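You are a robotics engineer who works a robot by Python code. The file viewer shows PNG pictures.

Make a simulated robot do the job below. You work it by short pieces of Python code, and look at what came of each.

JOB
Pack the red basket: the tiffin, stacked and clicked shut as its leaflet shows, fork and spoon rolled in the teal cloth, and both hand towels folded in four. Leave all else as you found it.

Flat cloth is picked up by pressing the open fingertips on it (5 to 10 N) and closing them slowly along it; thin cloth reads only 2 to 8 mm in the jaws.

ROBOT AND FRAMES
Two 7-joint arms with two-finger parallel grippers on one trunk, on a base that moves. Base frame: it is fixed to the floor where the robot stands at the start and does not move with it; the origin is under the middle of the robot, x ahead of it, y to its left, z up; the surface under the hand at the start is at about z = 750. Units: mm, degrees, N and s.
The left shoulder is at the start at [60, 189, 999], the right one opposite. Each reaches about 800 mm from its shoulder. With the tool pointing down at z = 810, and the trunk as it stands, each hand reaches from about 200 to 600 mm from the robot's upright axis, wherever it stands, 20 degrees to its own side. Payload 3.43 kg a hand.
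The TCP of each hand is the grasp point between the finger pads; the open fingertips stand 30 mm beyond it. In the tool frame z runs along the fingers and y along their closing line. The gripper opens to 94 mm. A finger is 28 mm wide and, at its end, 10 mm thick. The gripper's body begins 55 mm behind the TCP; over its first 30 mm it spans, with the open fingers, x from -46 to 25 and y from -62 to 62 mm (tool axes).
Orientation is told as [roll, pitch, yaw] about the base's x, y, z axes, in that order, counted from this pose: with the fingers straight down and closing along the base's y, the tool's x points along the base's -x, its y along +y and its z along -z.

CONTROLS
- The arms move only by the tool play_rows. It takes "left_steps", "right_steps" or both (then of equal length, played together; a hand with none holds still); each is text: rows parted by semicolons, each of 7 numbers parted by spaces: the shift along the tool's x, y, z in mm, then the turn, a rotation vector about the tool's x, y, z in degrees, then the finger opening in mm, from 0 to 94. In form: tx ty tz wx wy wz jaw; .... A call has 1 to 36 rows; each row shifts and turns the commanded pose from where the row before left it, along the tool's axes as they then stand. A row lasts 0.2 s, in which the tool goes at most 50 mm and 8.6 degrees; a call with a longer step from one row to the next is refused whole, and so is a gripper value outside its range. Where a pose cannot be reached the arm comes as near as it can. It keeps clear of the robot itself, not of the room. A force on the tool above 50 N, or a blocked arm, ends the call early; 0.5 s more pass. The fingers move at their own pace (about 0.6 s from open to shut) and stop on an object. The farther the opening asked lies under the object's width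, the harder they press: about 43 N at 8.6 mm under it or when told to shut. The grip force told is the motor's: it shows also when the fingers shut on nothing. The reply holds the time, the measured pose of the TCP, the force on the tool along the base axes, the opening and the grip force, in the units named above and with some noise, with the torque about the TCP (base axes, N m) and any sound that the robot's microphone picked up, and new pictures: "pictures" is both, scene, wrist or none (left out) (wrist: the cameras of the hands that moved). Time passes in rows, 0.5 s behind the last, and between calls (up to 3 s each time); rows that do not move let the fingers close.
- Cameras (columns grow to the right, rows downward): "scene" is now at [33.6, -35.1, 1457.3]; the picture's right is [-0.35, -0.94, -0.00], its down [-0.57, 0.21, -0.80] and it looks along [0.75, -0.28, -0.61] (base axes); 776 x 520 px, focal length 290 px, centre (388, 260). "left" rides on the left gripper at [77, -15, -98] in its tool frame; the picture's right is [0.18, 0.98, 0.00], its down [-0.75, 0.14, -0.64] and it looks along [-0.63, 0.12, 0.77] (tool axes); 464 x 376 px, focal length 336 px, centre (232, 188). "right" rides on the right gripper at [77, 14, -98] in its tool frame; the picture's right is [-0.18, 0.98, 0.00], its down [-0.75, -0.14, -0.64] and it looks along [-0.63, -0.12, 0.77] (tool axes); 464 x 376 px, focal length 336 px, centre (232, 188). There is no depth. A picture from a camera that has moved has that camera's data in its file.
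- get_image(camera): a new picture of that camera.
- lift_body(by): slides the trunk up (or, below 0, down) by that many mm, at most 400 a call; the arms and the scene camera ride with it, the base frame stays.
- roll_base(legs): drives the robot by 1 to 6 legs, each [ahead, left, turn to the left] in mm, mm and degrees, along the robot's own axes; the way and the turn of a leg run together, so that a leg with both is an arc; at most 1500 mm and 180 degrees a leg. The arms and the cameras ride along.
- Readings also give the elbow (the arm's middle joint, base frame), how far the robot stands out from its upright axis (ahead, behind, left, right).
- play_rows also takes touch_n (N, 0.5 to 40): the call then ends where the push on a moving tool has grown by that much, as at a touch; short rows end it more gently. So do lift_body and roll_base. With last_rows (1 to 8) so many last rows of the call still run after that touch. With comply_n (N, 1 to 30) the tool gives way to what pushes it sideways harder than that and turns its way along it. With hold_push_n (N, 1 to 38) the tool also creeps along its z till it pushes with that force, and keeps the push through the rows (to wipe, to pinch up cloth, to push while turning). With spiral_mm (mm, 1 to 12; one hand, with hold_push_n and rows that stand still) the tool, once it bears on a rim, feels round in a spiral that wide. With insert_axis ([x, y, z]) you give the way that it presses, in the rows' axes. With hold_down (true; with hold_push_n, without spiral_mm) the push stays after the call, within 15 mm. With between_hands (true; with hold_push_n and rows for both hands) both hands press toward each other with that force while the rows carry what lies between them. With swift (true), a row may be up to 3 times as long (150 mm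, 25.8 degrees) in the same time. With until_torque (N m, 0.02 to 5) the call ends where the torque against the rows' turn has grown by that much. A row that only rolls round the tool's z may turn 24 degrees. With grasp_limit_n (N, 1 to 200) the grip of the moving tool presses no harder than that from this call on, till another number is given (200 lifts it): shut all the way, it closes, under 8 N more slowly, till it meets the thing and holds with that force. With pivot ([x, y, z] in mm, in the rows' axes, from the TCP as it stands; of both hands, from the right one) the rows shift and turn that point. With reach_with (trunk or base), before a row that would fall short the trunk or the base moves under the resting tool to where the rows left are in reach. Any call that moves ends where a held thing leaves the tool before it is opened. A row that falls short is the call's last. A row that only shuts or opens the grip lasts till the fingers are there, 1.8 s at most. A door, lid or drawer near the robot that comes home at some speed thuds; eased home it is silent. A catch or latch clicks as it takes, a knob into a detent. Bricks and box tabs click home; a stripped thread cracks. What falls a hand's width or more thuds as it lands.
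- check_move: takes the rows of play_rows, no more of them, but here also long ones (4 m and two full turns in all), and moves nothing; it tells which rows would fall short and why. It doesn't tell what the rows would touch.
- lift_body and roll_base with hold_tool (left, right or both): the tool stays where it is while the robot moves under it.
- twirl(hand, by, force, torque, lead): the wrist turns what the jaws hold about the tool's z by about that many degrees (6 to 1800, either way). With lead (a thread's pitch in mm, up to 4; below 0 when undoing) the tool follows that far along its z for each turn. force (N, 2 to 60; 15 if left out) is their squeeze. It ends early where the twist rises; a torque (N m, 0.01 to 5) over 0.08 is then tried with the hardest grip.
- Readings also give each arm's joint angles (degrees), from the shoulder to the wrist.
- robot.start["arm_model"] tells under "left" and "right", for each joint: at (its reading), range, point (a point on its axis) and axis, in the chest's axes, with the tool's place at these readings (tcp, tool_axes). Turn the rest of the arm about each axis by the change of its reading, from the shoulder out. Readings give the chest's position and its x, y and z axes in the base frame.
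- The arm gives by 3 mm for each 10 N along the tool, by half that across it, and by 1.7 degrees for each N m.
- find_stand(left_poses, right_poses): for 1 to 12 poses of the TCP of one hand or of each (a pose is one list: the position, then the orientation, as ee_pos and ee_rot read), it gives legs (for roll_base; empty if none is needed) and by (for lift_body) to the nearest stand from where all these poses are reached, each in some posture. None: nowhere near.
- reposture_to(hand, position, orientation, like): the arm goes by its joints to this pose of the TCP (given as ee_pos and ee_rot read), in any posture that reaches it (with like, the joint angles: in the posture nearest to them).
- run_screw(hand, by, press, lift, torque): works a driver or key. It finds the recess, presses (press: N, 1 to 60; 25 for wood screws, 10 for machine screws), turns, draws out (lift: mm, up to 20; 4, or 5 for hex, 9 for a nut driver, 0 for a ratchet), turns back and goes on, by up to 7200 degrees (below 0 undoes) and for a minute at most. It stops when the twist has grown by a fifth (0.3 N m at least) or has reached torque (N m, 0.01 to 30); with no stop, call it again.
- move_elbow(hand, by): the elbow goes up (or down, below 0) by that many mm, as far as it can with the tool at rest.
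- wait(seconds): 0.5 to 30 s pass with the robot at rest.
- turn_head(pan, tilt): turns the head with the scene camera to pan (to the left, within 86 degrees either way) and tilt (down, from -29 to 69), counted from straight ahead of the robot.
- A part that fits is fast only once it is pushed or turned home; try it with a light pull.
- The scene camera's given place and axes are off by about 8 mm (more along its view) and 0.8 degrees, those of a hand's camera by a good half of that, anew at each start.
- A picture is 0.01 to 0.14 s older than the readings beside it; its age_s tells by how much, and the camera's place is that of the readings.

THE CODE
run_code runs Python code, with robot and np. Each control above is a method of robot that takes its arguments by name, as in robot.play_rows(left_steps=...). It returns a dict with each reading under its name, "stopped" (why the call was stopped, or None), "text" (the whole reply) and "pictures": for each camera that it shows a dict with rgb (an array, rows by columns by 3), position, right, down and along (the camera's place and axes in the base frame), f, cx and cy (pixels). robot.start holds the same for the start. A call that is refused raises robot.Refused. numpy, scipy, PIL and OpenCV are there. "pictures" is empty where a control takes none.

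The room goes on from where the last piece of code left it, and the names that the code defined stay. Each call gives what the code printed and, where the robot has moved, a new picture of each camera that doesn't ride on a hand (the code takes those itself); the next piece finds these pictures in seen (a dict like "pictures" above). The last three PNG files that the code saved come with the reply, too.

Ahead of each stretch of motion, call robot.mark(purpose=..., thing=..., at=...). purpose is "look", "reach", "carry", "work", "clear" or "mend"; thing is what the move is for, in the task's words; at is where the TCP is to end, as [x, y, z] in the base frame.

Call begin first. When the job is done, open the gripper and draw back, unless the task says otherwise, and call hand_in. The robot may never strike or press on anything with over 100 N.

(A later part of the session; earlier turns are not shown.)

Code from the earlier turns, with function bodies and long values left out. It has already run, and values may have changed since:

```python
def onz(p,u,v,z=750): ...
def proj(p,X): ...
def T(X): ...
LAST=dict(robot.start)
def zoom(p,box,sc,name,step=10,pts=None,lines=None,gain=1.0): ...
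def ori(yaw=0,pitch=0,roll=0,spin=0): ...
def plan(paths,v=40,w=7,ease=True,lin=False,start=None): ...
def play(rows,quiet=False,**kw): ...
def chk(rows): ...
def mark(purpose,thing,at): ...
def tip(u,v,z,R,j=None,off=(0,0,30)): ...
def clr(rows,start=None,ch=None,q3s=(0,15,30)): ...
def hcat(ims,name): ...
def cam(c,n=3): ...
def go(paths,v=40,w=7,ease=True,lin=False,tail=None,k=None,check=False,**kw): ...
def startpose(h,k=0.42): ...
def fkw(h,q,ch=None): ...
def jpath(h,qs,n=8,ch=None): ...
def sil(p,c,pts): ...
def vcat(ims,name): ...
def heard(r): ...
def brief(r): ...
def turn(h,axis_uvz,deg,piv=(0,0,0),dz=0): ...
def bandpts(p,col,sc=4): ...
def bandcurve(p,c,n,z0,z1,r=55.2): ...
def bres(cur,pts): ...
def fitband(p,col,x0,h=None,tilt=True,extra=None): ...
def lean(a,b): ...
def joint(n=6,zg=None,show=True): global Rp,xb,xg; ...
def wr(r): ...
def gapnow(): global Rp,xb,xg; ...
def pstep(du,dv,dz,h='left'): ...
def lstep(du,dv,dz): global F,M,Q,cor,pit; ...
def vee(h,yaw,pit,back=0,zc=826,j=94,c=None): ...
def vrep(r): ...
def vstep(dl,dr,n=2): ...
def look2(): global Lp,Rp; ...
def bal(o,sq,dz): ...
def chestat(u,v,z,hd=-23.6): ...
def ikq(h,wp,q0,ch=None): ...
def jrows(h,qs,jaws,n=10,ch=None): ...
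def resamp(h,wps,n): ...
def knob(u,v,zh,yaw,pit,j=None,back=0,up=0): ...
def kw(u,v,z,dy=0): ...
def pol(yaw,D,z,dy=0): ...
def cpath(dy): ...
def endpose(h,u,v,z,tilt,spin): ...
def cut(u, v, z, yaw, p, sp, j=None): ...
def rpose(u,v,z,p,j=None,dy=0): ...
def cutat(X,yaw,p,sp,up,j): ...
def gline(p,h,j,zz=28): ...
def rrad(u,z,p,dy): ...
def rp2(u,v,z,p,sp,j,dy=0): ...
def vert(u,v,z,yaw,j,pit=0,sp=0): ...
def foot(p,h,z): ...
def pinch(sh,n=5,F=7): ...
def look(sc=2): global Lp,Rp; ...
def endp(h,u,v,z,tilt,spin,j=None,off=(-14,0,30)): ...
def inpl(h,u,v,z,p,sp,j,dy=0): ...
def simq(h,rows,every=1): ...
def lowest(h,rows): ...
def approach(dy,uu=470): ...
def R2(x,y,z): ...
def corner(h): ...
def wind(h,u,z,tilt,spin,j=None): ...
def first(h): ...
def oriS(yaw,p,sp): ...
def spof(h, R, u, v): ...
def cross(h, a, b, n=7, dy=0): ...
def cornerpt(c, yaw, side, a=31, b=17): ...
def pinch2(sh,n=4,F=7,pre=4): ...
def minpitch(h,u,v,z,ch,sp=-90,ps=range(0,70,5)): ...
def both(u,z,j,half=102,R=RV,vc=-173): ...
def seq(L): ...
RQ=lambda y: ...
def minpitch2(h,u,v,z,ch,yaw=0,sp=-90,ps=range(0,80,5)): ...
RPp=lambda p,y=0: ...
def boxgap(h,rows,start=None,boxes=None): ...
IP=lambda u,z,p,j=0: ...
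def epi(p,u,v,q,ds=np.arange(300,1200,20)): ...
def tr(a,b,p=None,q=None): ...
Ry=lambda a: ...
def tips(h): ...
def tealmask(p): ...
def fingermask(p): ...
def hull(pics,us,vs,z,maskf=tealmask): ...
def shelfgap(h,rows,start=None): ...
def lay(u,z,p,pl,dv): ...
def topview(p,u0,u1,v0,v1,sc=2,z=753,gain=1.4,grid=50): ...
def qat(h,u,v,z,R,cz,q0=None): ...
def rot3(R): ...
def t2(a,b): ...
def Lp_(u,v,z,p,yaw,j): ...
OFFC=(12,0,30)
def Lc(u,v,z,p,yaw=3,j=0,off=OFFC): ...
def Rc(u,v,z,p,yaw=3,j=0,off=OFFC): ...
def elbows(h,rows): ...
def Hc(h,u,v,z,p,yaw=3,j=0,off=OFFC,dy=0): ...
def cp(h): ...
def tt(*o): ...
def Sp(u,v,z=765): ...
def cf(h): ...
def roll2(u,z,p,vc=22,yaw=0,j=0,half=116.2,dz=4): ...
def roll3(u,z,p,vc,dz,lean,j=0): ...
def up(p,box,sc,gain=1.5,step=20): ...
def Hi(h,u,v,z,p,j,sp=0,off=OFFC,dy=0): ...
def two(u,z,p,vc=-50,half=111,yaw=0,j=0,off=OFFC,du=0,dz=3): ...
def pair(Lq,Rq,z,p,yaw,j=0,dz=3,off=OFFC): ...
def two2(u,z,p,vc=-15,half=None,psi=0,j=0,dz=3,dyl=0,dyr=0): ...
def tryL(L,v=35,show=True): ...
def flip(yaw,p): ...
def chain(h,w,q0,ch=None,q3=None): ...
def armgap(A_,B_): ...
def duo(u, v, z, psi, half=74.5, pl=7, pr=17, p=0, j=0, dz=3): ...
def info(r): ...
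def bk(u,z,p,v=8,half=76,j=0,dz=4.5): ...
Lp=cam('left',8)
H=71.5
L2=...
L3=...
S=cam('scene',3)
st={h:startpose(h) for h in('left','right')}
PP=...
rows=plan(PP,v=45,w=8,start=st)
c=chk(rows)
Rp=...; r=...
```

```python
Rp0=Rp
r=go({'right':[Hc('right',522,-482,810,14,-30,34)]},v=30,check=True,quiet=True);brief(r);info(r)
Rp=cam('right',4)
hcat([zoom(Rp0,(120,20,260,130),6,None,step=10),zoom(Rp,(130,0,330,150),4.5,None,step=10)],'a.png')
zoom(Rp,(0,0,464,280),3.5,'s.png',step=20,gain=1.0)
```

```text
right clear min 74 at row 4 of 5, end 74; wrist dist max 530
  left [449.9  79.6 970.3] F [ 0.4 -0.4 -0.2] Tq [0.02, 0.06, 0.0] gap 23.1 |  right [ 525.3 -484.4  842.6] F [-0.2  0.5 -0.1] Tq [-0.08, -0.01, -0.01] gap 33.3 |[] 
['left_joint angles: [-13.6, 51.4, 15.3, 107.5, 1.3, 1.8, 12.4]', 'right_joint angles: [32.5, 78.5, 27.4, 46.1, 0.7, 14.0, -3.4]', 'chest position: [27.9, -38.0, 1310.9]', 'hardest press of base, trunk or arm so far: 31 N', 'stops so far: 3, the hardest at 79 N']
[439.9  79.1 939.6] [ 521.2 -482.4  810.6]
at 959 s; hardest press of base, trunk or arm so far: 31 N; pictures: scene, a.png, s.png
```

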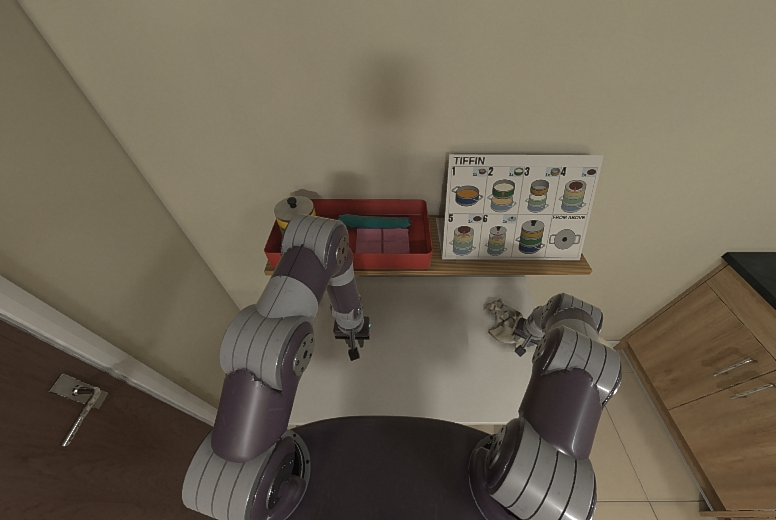

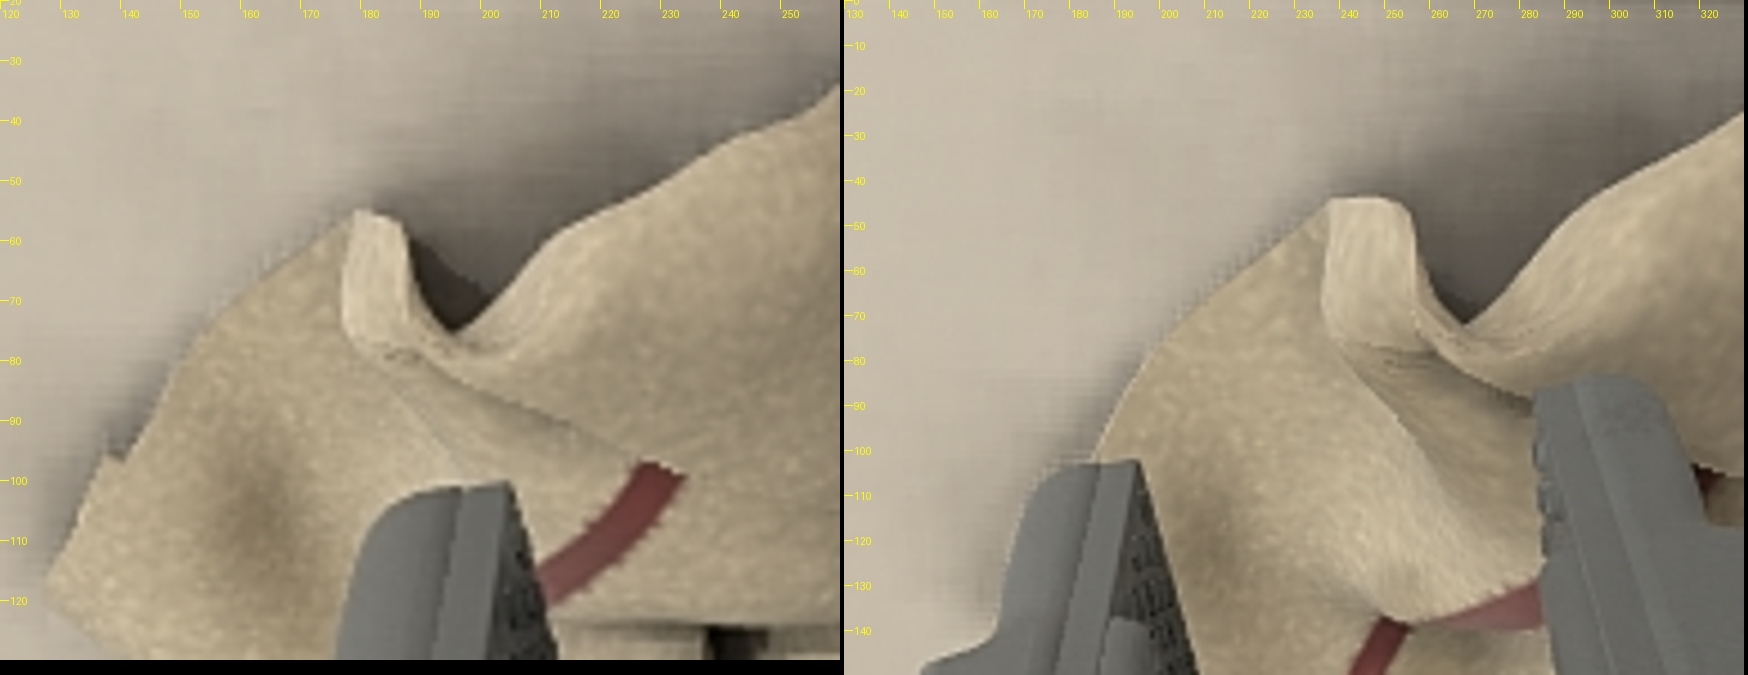

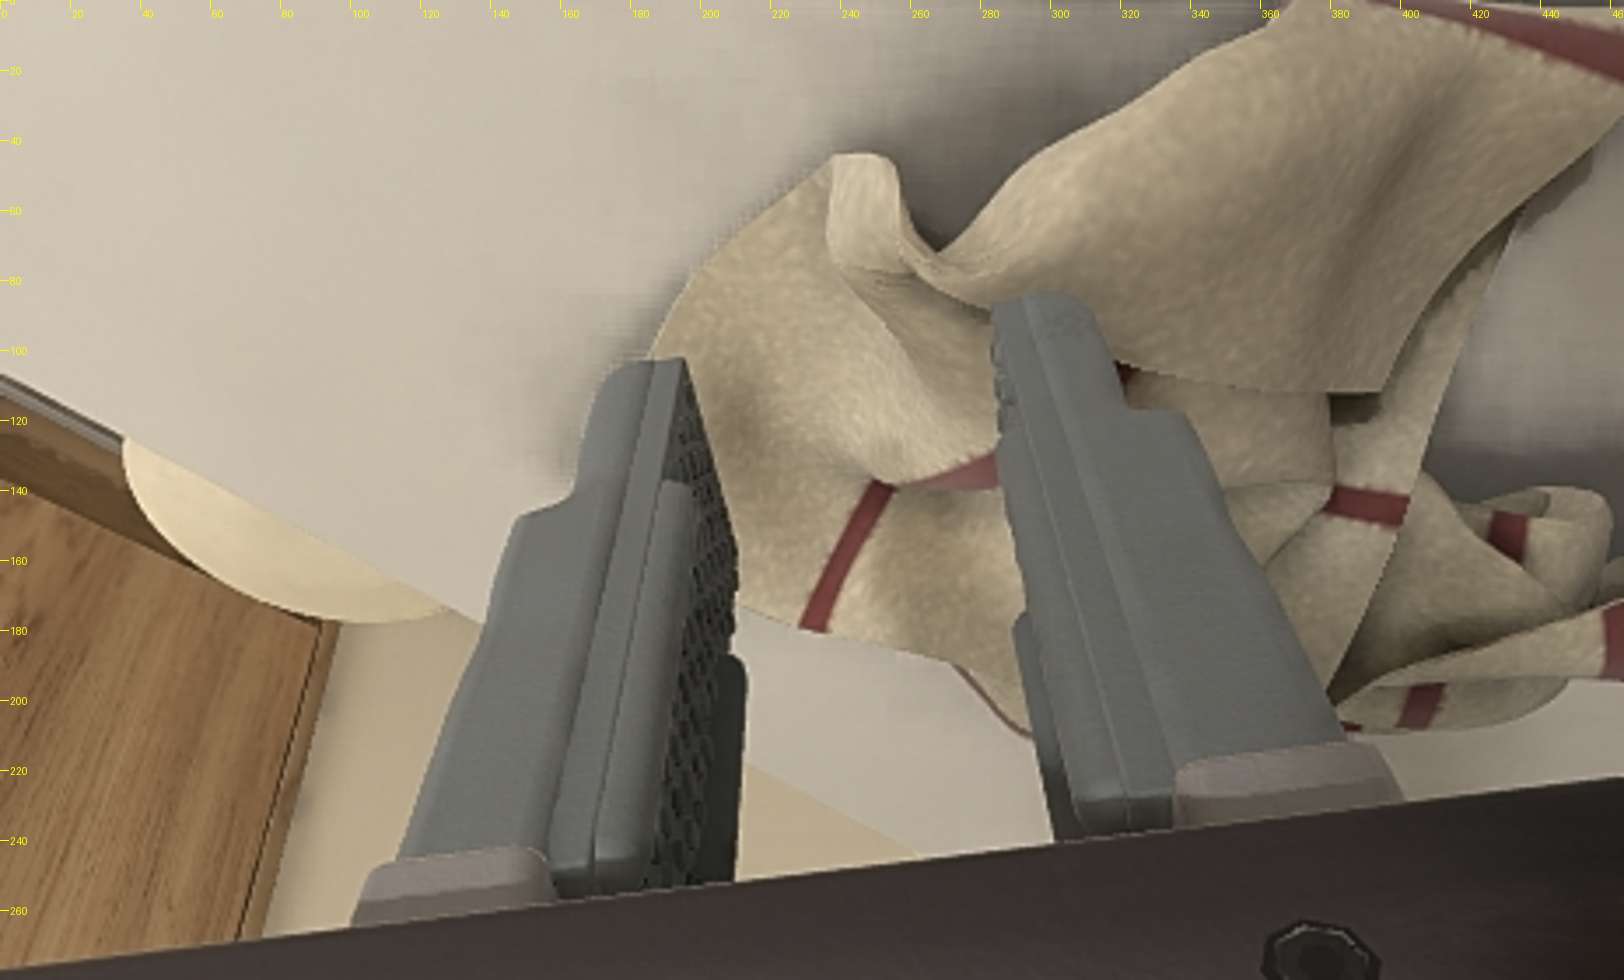

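```python
S=cam('scene',8)
pts=[proj(S,onz(Rp,394,112,z)) for z in (755,770,785,800)]
zoom(S,(478,290,545,355),14,'a.png',step=10,gain=1.7,pts=pts)
for z in (755,770,785,800): print(z,T(onz(Rp,394,112,z)),proj(Rp0,onz(Rp,394,112,z)))
tt((Rp0,179,55),(Rp,238,44))
tt((Rp0,187,58),(Rp,255,47))
tt((Rp0,233,99),(Rp,320,104))
tt((Rp0,195,75),(Rp,268,72))
tt((Rp0,262,33),(Rp,370,-3))
```

```text
755 [ 631.8 -442.3  755. ] [294.5 109.3]
770 [ 615.1 -441.3  770. ] [289.  108.8]
785 [ 598.3 -440.4  785. ] [282.7 108.3]
800 [ 581.6 -439.5  800. ] [275.3 107.7]
[ 527.4 -485.5  761. ] [0.3, 0.3]
[ 525.8 -475.3  776.2] [0.6, 0.6]
[ 568.8 -467.   783.5] [0.3, 0.3]
[ 534.6 -475.3  785.4] [0.5, 0.5]
[ 548.6 -426.9  761.8] [0.1, 0.1]
at 959 s; hardest press of base, trunk or arm so far: 31 N; pictures: a.png
```

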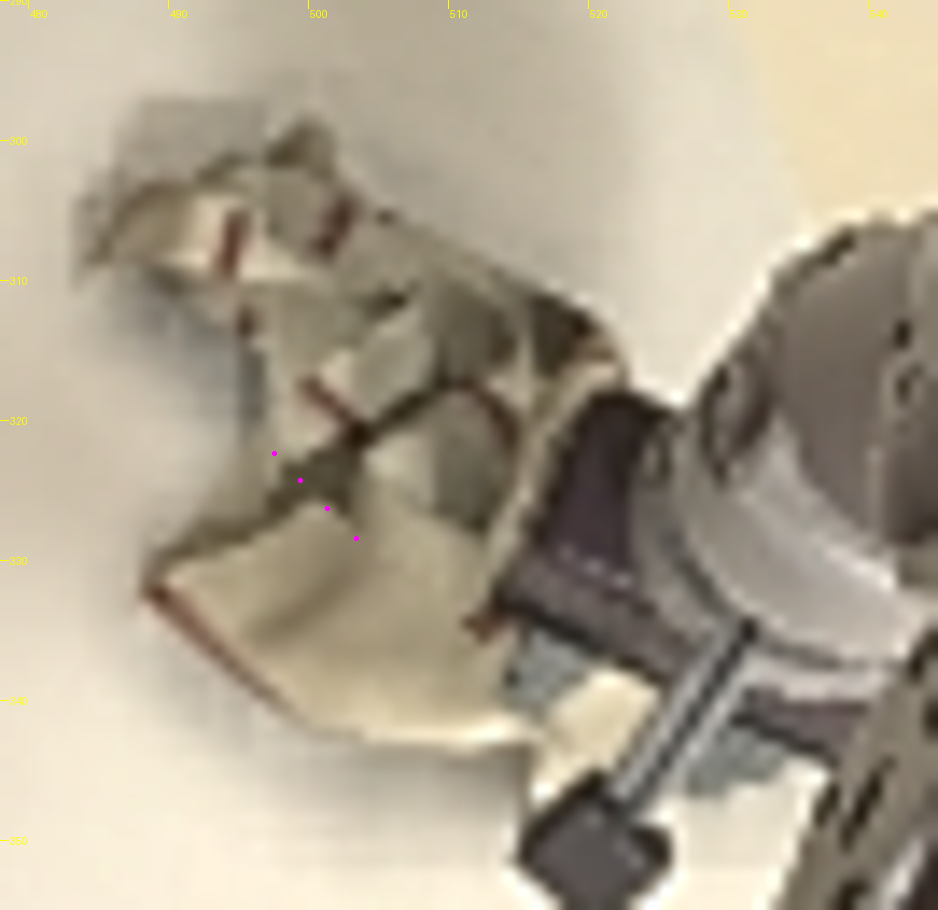

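```python
Rp1=Rp
rows=plan({'right':[tip(530,-520,808,ori(-24,19),26,OFFC),tip(546,-541,782,ori(-18,22),22,OFFC)]},v=25)
c=chk(rows);clr(rows);shelfgap('right',rows['right']);simq('right',rows['right'])
if 'every row' in c['text']:
    mark('reach','beige hand towel',(548,-541,812))
    r=play(rows,quiet=True);brief(r);info(r)
    Rp=cam('right',4)
    zoom(Rp,(120,0,400,200),5,'a.png',step=10)
    topview(Rp,500,620,-600,-470,6,756,1.0,grid=20).save('s.png')
```

```text
4 rows: every row is in reach
right clear min 80 at row 0 of 4, end 100; wrist dist max 571
right gap to shelf [63, 75, 80, 83]
right [[6, 14, -12], [17, 14, -29], [22, 18, -39], [23, 21, -41]] [39, 96, 21, 23, 23, 21, -41]
  left [450.1  79.5 970.3] F [ 0.1 -0.3 -0.2] Tq [0.02, 0.03, 0.0] gap 23.1 |  right [ 547.1 -541.2  814.6] F [-0.5  0.9  0.2] Tq [-0.11, -0.04, -0.04] gap 23.1 |[] 
['left_joint angles: [-13.6, 51.4, 15.2, 107.5, 1.3, 1.9, 12.4]', 'right_joint angles: [38.9, 95.4, 21.1, 24.4, 23.0, 19.5, -41.3]', 'chest position: [27.8, -38.1, 1310.9]', 'hardest press of base, trunk or arm so far: 31 N', 'stops so far: 3, the hardest at 79 N']
[440.2  79.  939.6] [ 547.2 -541.4  782.3]
at 960 s; hardest press of base, trunk or arm so far: 31 N; pictures: scene, a.png, s.png
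```

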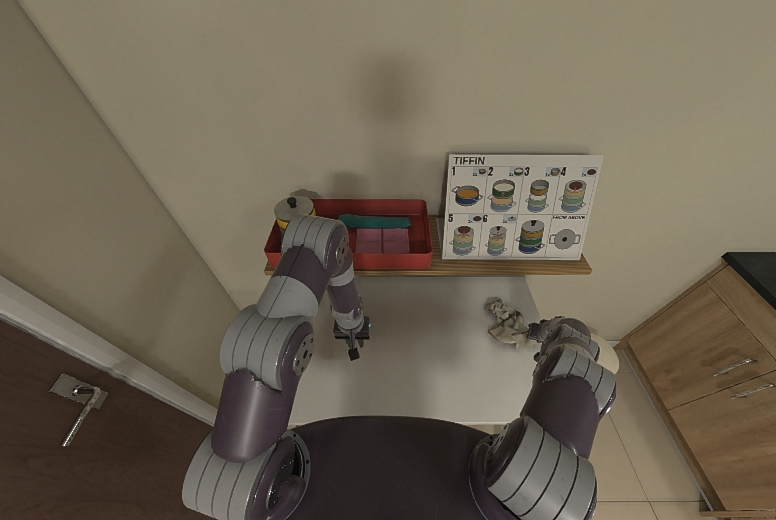

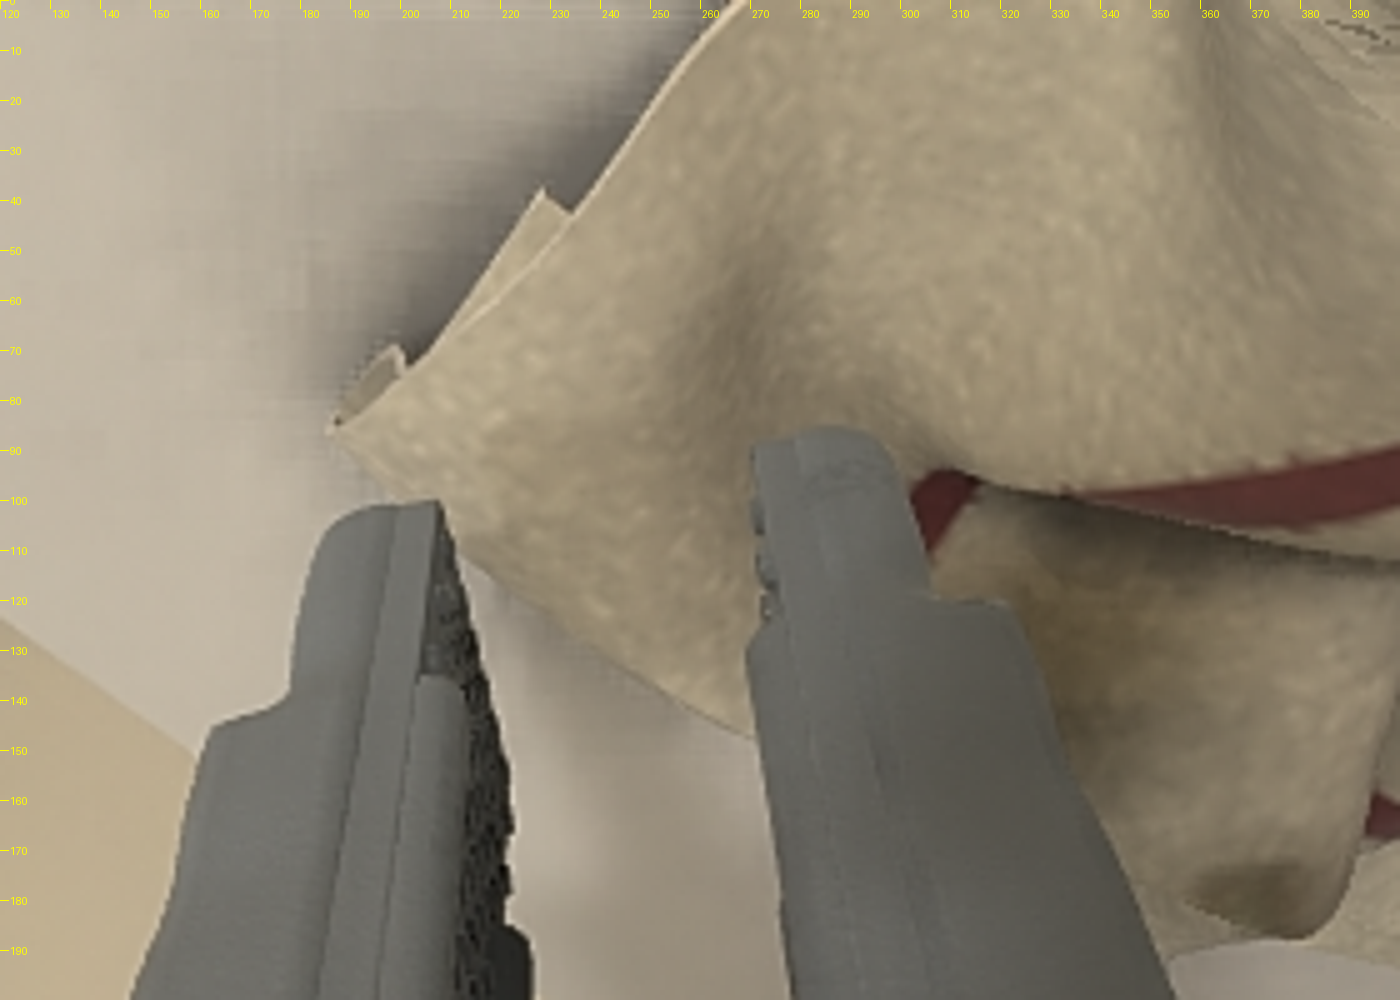

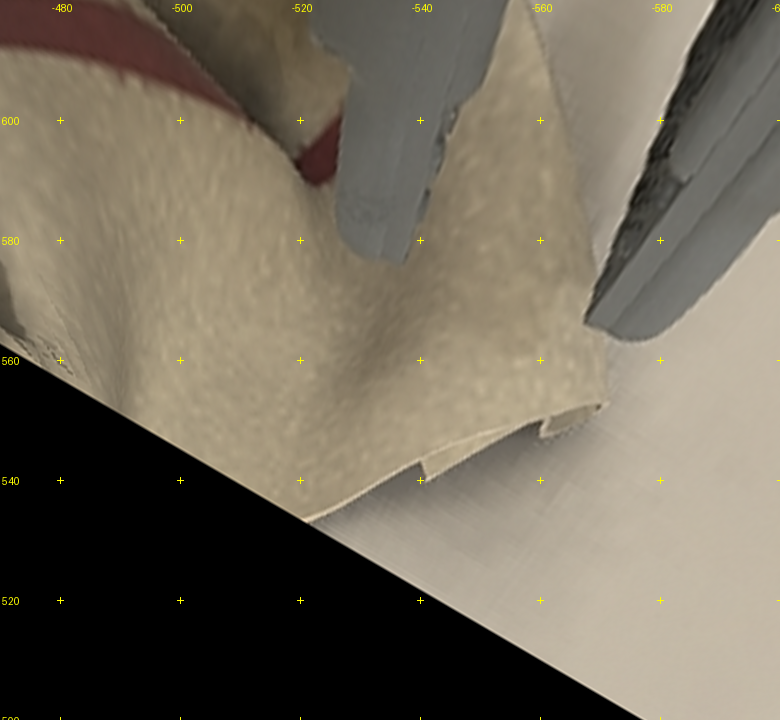

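```python
rows=plan({'right':[tip(552,-510,808,ori(-17,22),22,OFFC),tip(566,-455,810,ori(-13,22),22,OFFC),tip(573,-437,798,ori(-12,22),22,OFFC)]},v=28)
c=chk(rows);clr(rows);shelfgap('right',rows['right']);simq('right',rows['right'])
if 'every row' in c['text']:
    mark('reach','beige hand towel',(575,-437,828))
    r=play(rows,quiet=True);brief(r);info(r)
    Rp=cam('right',4)
    zoom(Rp,(120,0,400,200),5,'a.png',step=10)
    topview(Rp,530,650,-500,-370,6,782,1.0,grid=20).save('s.png')
```

```text
6 rows: every row is in reach
right clear min 69 at row 5 of 6, end 69; wrist dist max 563
right gap to shelf [78, 74, 71, 66, 61, 58]
right [[24, 18, -42], [27, 16, -44], [29, 14, -46], [31, 13, -46], [31, 12, -46], [31, 11, -45]] [28, 80, 38, 31, 31, 11, -45]
  left [450.   79.5 970.3] F [ 0.  -0.1 -0.4] Tq [-0.01, 0.03, 0.0] gap 23.1 |  right [ 572.2 -436.5  830. ] F [-0.3  0.5  0.1] Tq [-0.06, -0.04, -0.02] gap 23.1 |[] 
['left_joint angles: [-13.7, 51.4, 15.2, 107.5, 1.0, 1.9, 12.7]', 'right_joint angles: [27.5, 79.2, 38.7, 31.1, 31.2, 11.2, -45.4]', 'chest position: [28.1, -37.7, 1310.9]', 'hardest press of base, trunk or arm so far: 31 N', 'stops so far: 3, the hardest at 79 N']
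[440.   79.1 939.6] [ 572.3 -436.6  797.7]
at 962 s; hardest press of base, trunk or arm so far: 31 N; pictures: scene, a.png, s.png
```

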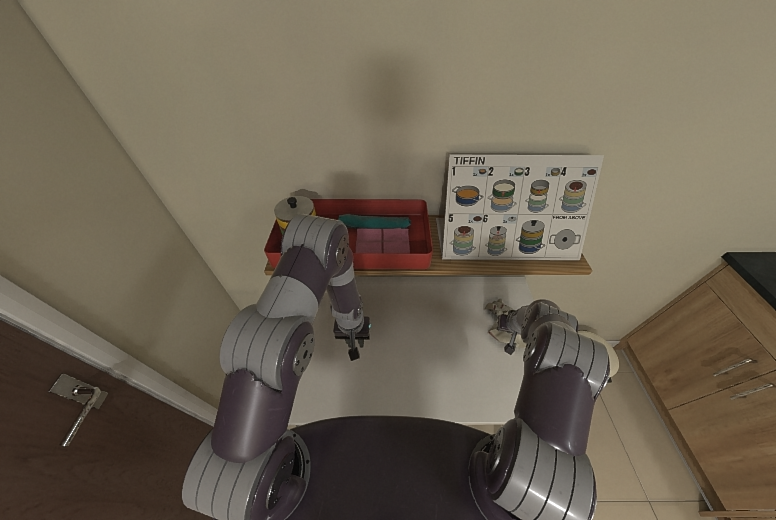

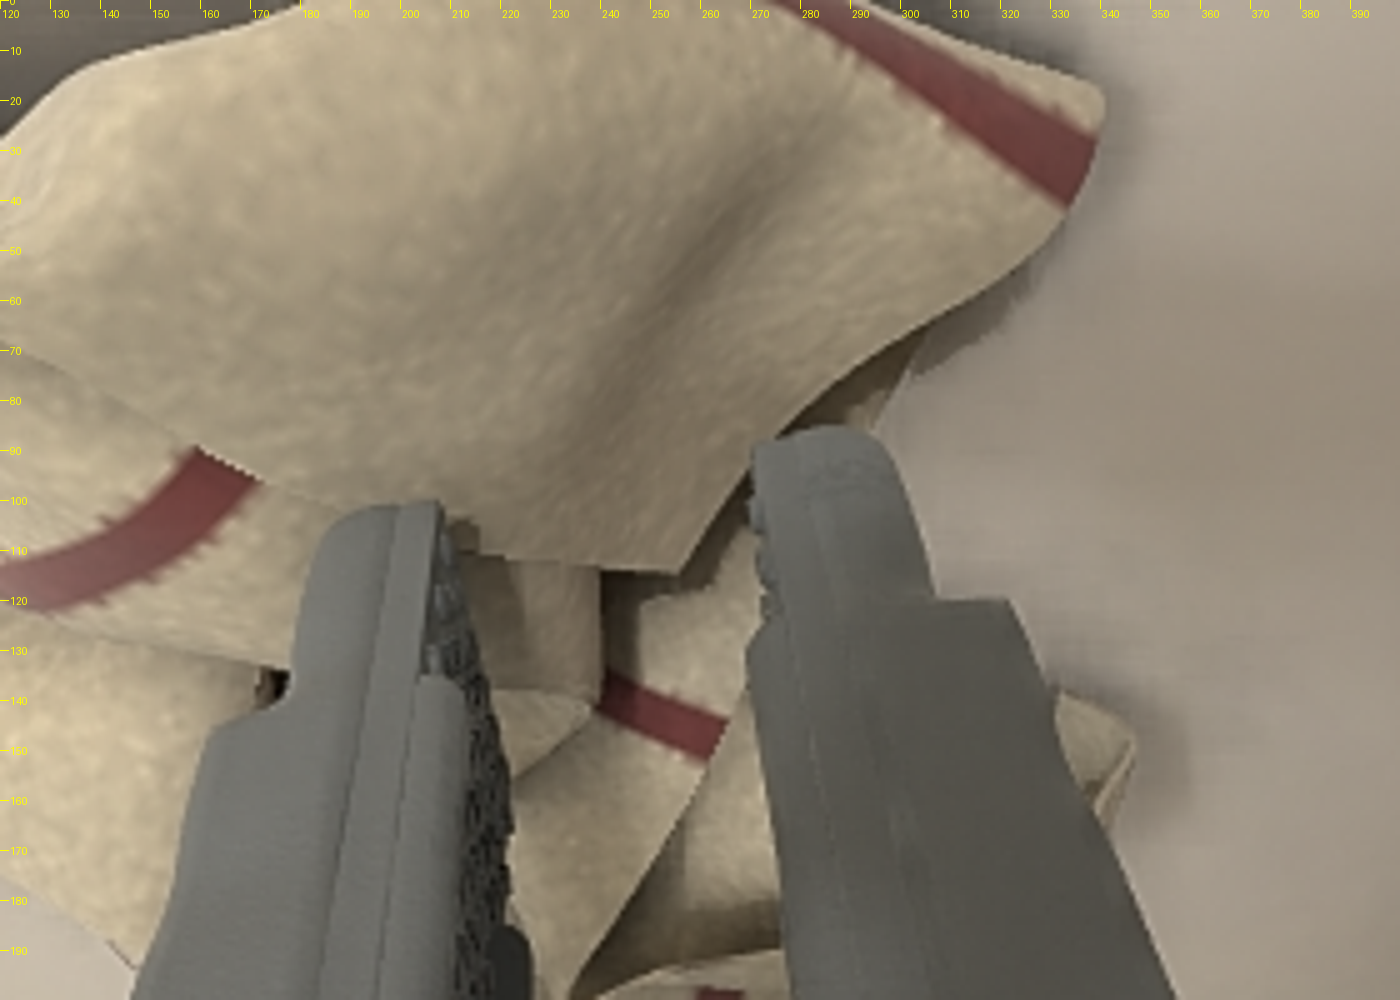

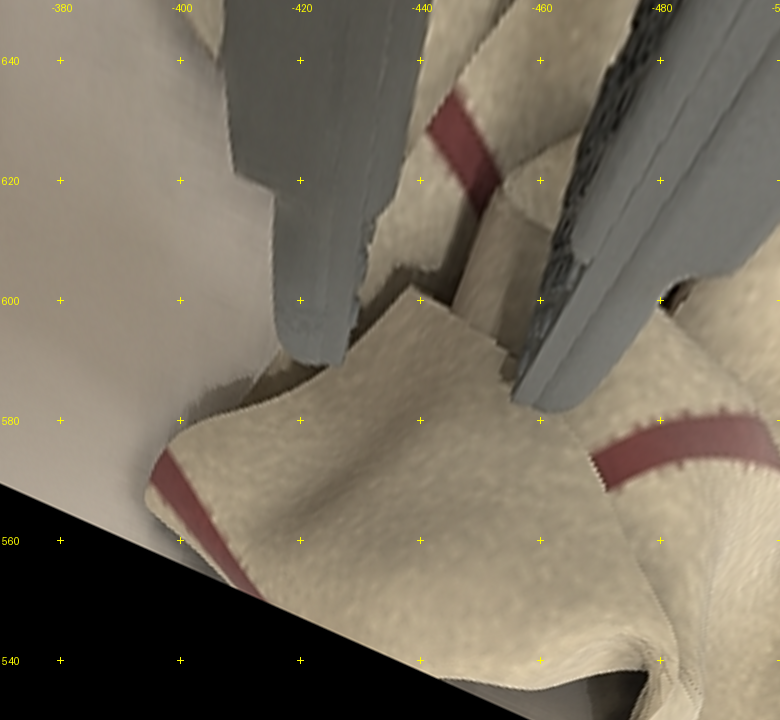

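```python
tt((Rp1,394,112),(Rp,255.5,114))
tt((Rp1,380,140),(Rp,239,140))
mark('work','beige hand towel',(577,-437,790))
r=go({'right':[tip(576,-437,780,ori(-12,22,-3),22,OFFC),tip(576,-437,760,ori(-12,22,-4),22,OFFC)]},v=10,quiet=True,touch_n=3);brief(r);info(r)
Rp=cam('right',3);zoom(Rp,(120,0,400,200),5,'a.png',step=10)
```

```text
[ 615.5 -441.3  770.2] [0.4, 0.4]
[ 624.8 -454.9  776.8] [0.4, 0.4]
  left [449.8  79.7 970.3] F [ 0.  -0.1 -0.4] Tq [-0.01, 0.03, 0.0] gap 23.1 |  right [ 577.3 -434.4  793.1] F [-0.4  0.7 -0.1] Tq [-0.09, -0.05, -0.03] gap 22.1 |[] 
['left_joint angles: [-13.7, 51.4, 15.2, 107.5, 1.0, 1.9, 12.7]', 'right_joint angles: [25.3, 94.4, 17.5, 40.1, 12.8, 5.7, -25.2]', 'chest position: [28.2, -37.4, 1311.0]', 'hardest press of base, trunk or arm so far: 31 N', 'stops so far: 3, the hardest at 79 N']
[439.8  79.2 939.6] [ 577.  -436.4  760.9]
at 964 s; hardest press of base, trunk or arm so far: 31 N; pictures: scene, a.png
```

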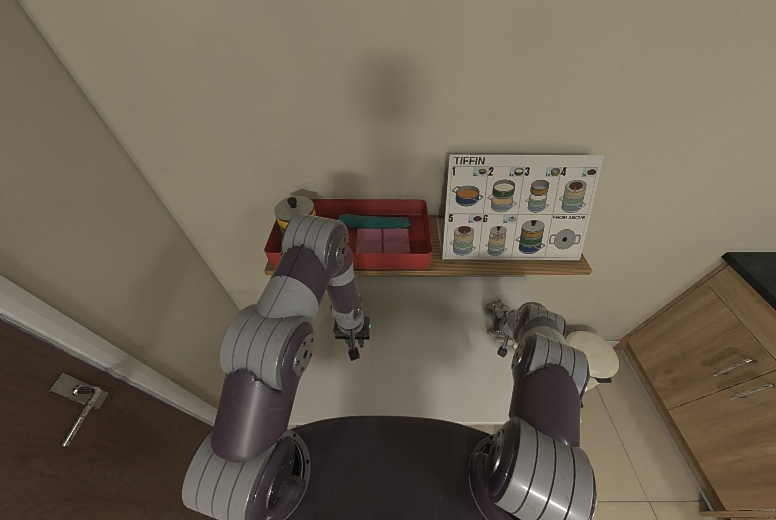

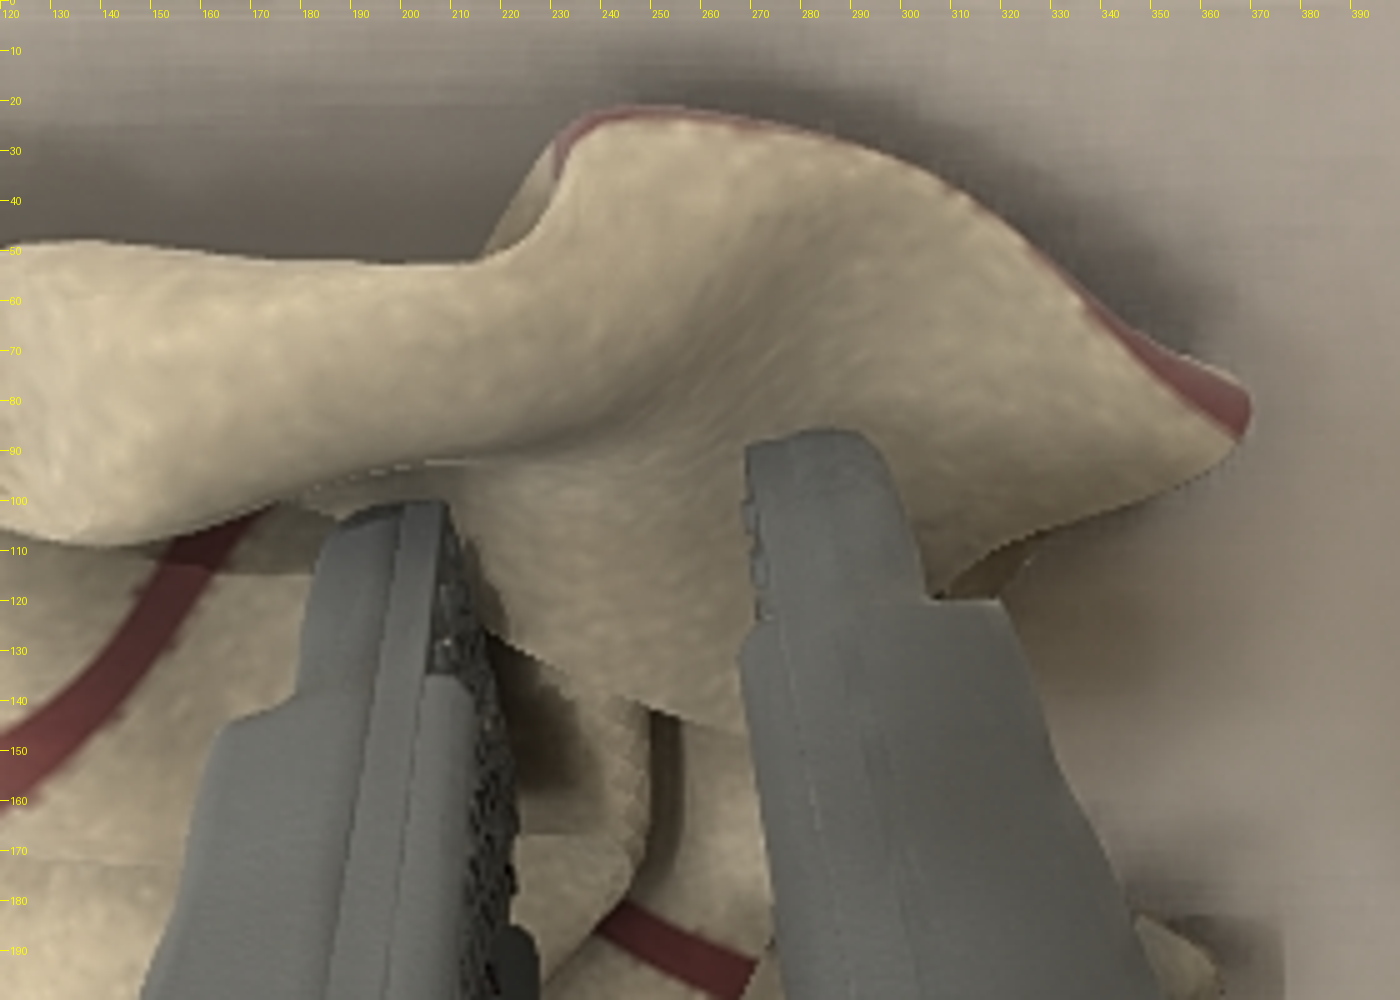

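```python
r=pinch2({'right':(0,0)},n=2,pre=4,F=7);brief(r);info(r);print(LAST['right_gripper_force'])
Rp=cam('right',3);zoom(Rp,(120,0,400,200),5,'a.png',step=10)
```

```text
left [449.6  80.3 970.3] F [ 0.2 -0.1 -0.2] Tq [-0.02, 0.08, 0.0] gap 23.1 |  right [ 580.7 -436.2  787.5] F [-1.2  0.6  5.9] Tq [-0.1, -0.03, -0.03] gap 0.0 |[] 
['left_joint angles: [-13.7, 51.5, 15.2, 107.4, 1.0, 1.9, 12.7]', 'right_joint angles: [25.3, 97.9, 14.4, 38.3, 10.3, 6.9, -22.6]', 'chest position: [27.5, -36.3, 1311.0]', 'hardest press of base, trunk or arm so far: 31 N', 'stops so far: 3, the hardest at 79 N']
[439.7  79.8 939.6] [ 580.4 -438.2  755.3]
33.1
at 972 s; hardest press of base, trunk or arm so far: 31 N; pictures: scene, a.png
```

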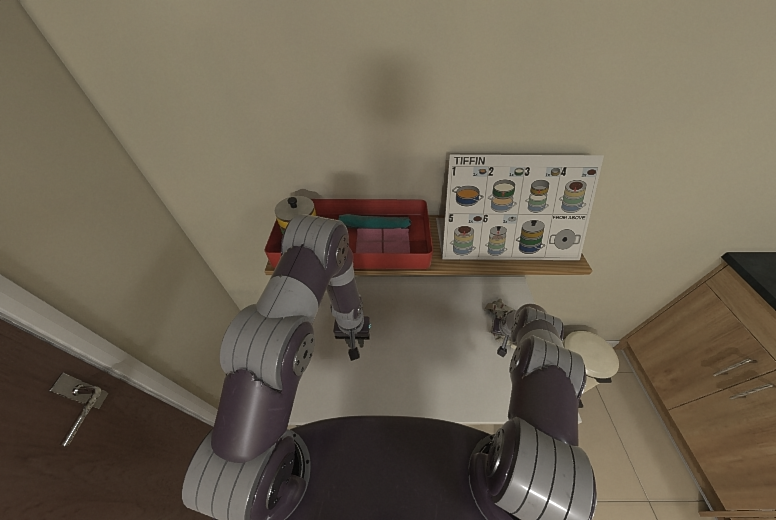

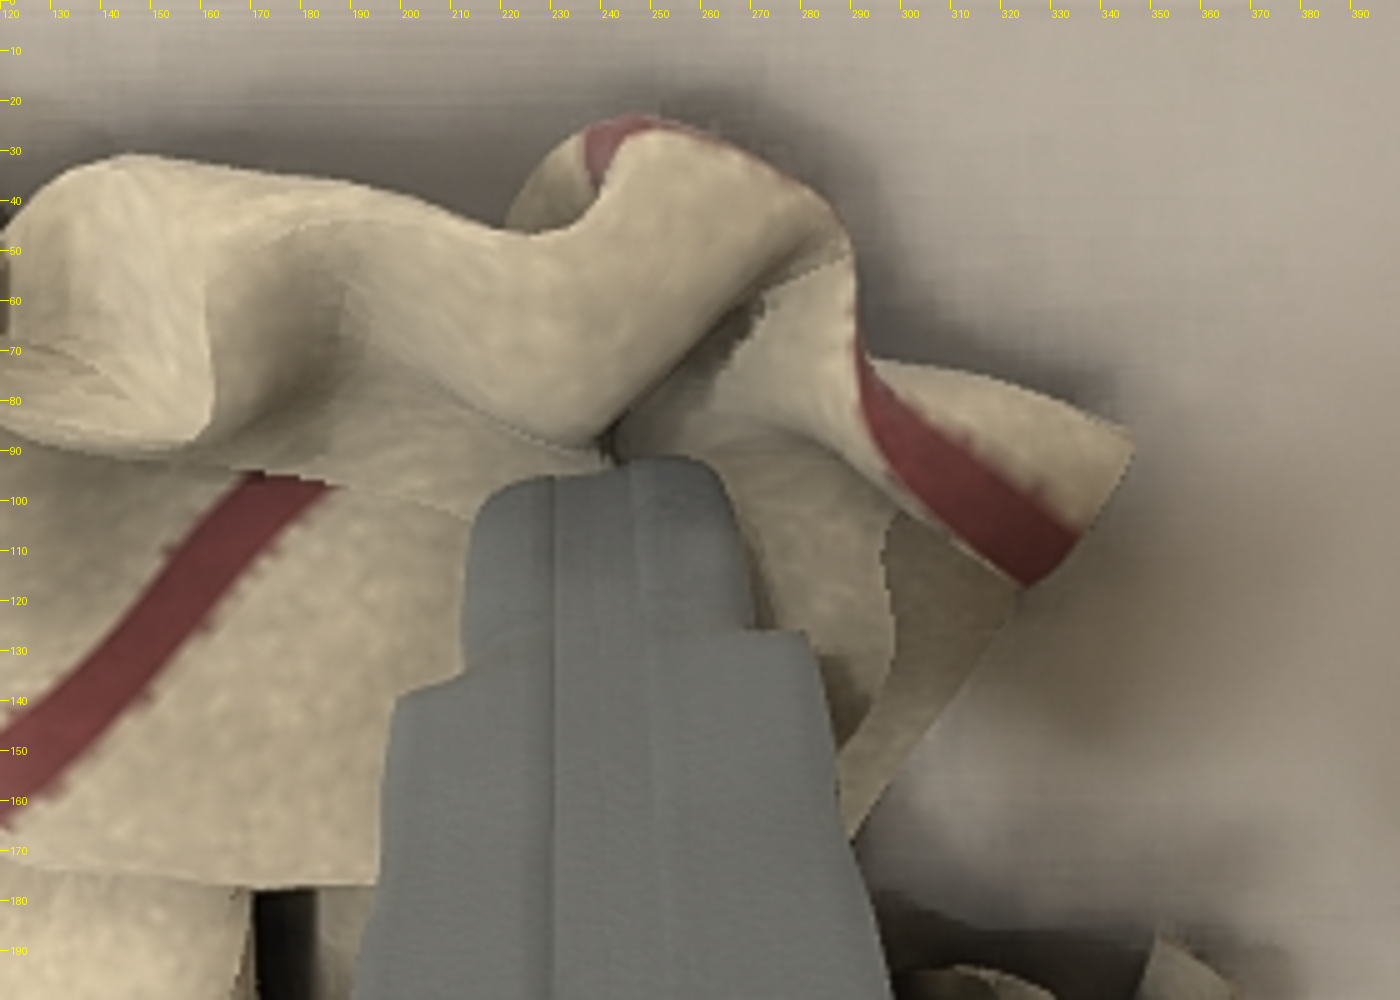

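```python
mark('mend','beige hand towel',(578,-437,828))
r=go({'right':[tip(580,-438,775,ori(-12,22,-3),4,OFFC),tip(578,-437,797,ori(-12,22),30,OFFC)]},v=12,k=1,quiet=True);brief(r);info(r)
Rp=cam('right',4);zoom(Rp,(120,0,400,200),5,'a.png',step=10)
S=cam('scene',6);zoom(S,(478,290,545,355),12,'s.png',step=10,gain=1.7)
```

```text
left [450.1  79.5 970.4] F [ 0.5 -0.1 -0.2] Tq [-0.01, 0.08, -0.01] gap 23.1 |  right [ 575.9 -436.4  828.8] F [-0.5  0.6  0.1] Tq [-0.07, -0.05, -0.03] gap 30.4 |[] 
['left_joint angles: [-13.7, 51.4, 15.2, 107.5, 1.0, 1.9, 12.7]', 'right_joint angles: [27.4, 80.7, 36.6, 31.5, 31.8, 11.3, -46.0]', 'chest position: [27.8, -37.3, 1311.0]', 'hardest press of base, trunk or arm so far: 31 N', 'stops so far: 3, the hardest at 79 N']
[440.1  79.1 939.7] [ 576.1 -436.4  796.5]
at 973 s; hardest press of base, trunk or arm so far: 31 N; pictures: scene, a.png, s.png
```

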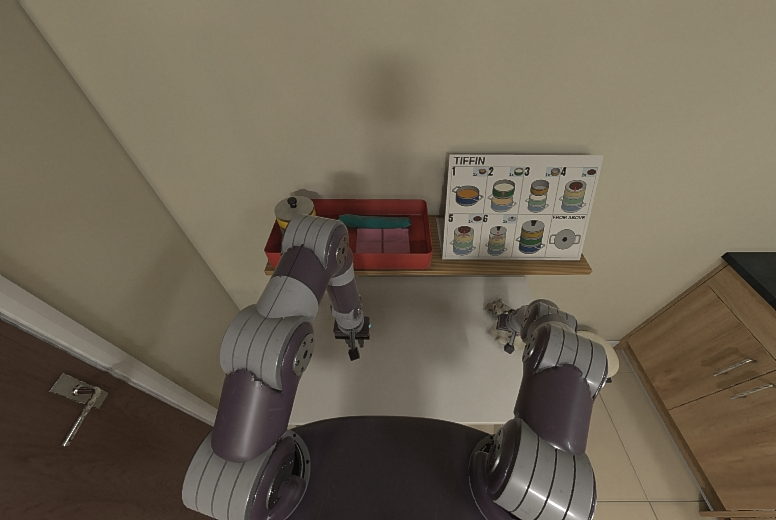

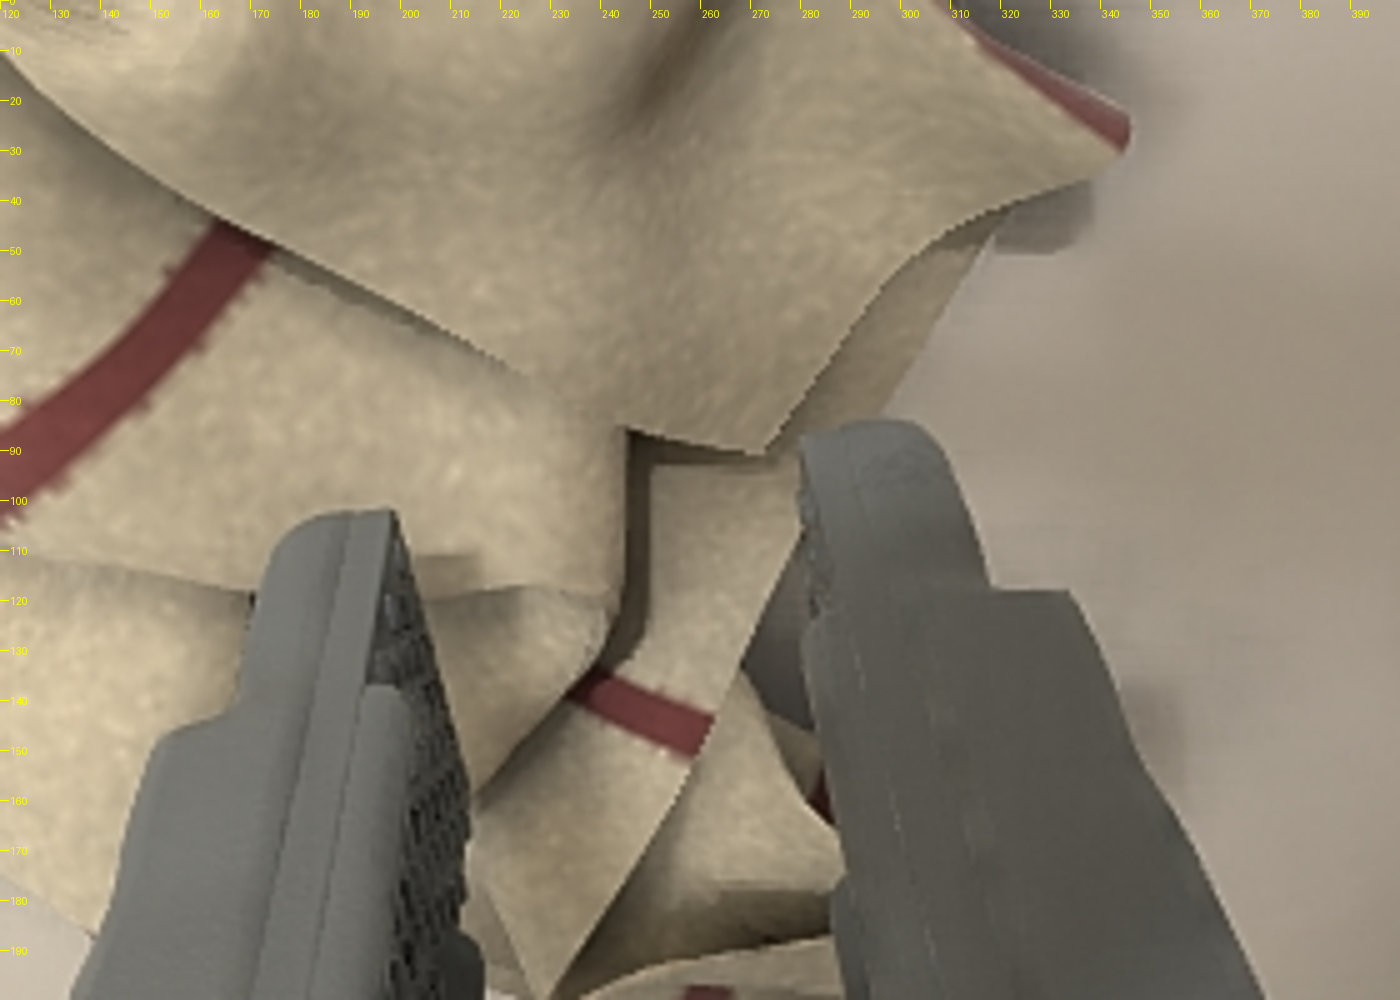

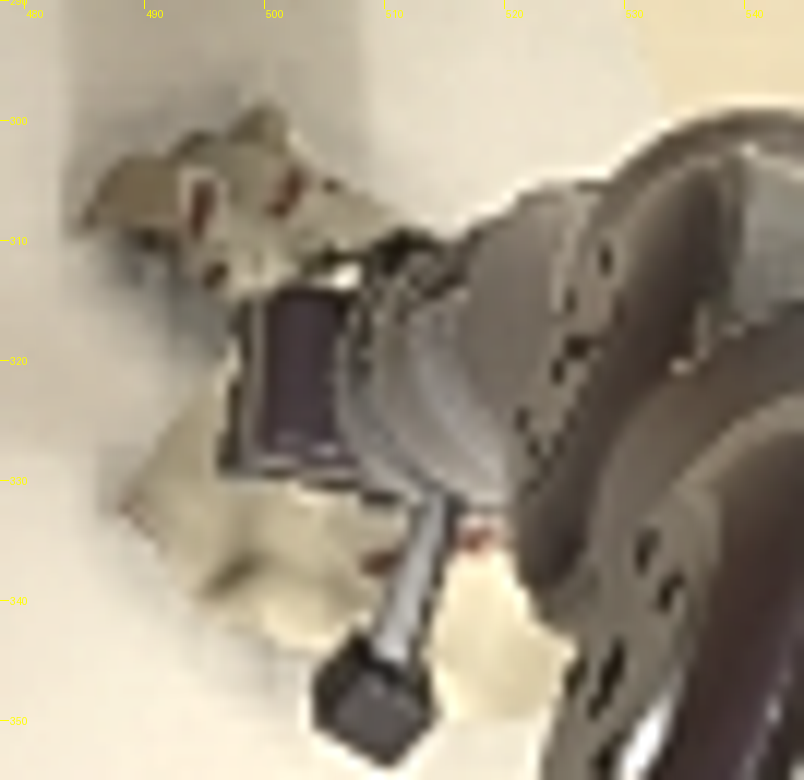

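```python
hcat([topview(Rp,540,660,-490,-370,7,758,1.0,grid=20),zoom(Rp,(100,0,400,160),3,None,step=20)],'s.png')
for z in(756,762,768): print(T(onz(Rp,272,91,z)),T(onz(Rp,245,86,z)),T(onz(Rp,344,30,z)))
```

```text
[ 621.1 -430.4  756. ] [ 611.1 -442.8  756. ] [ 597.7 -389.6  756. ]
[ 614.7 -429.4  762. ] [ 605.1 -441.2  762. ] [ 592.4 -390.5  762. ]
[ 608.3 -428.5  768. ] [ 599.2 -439.7  768. ] [ 587.  -391.3  768. ]
at 973 s; hardest press of base, trunk or arm so far: 31 N; pictures: s.png
```

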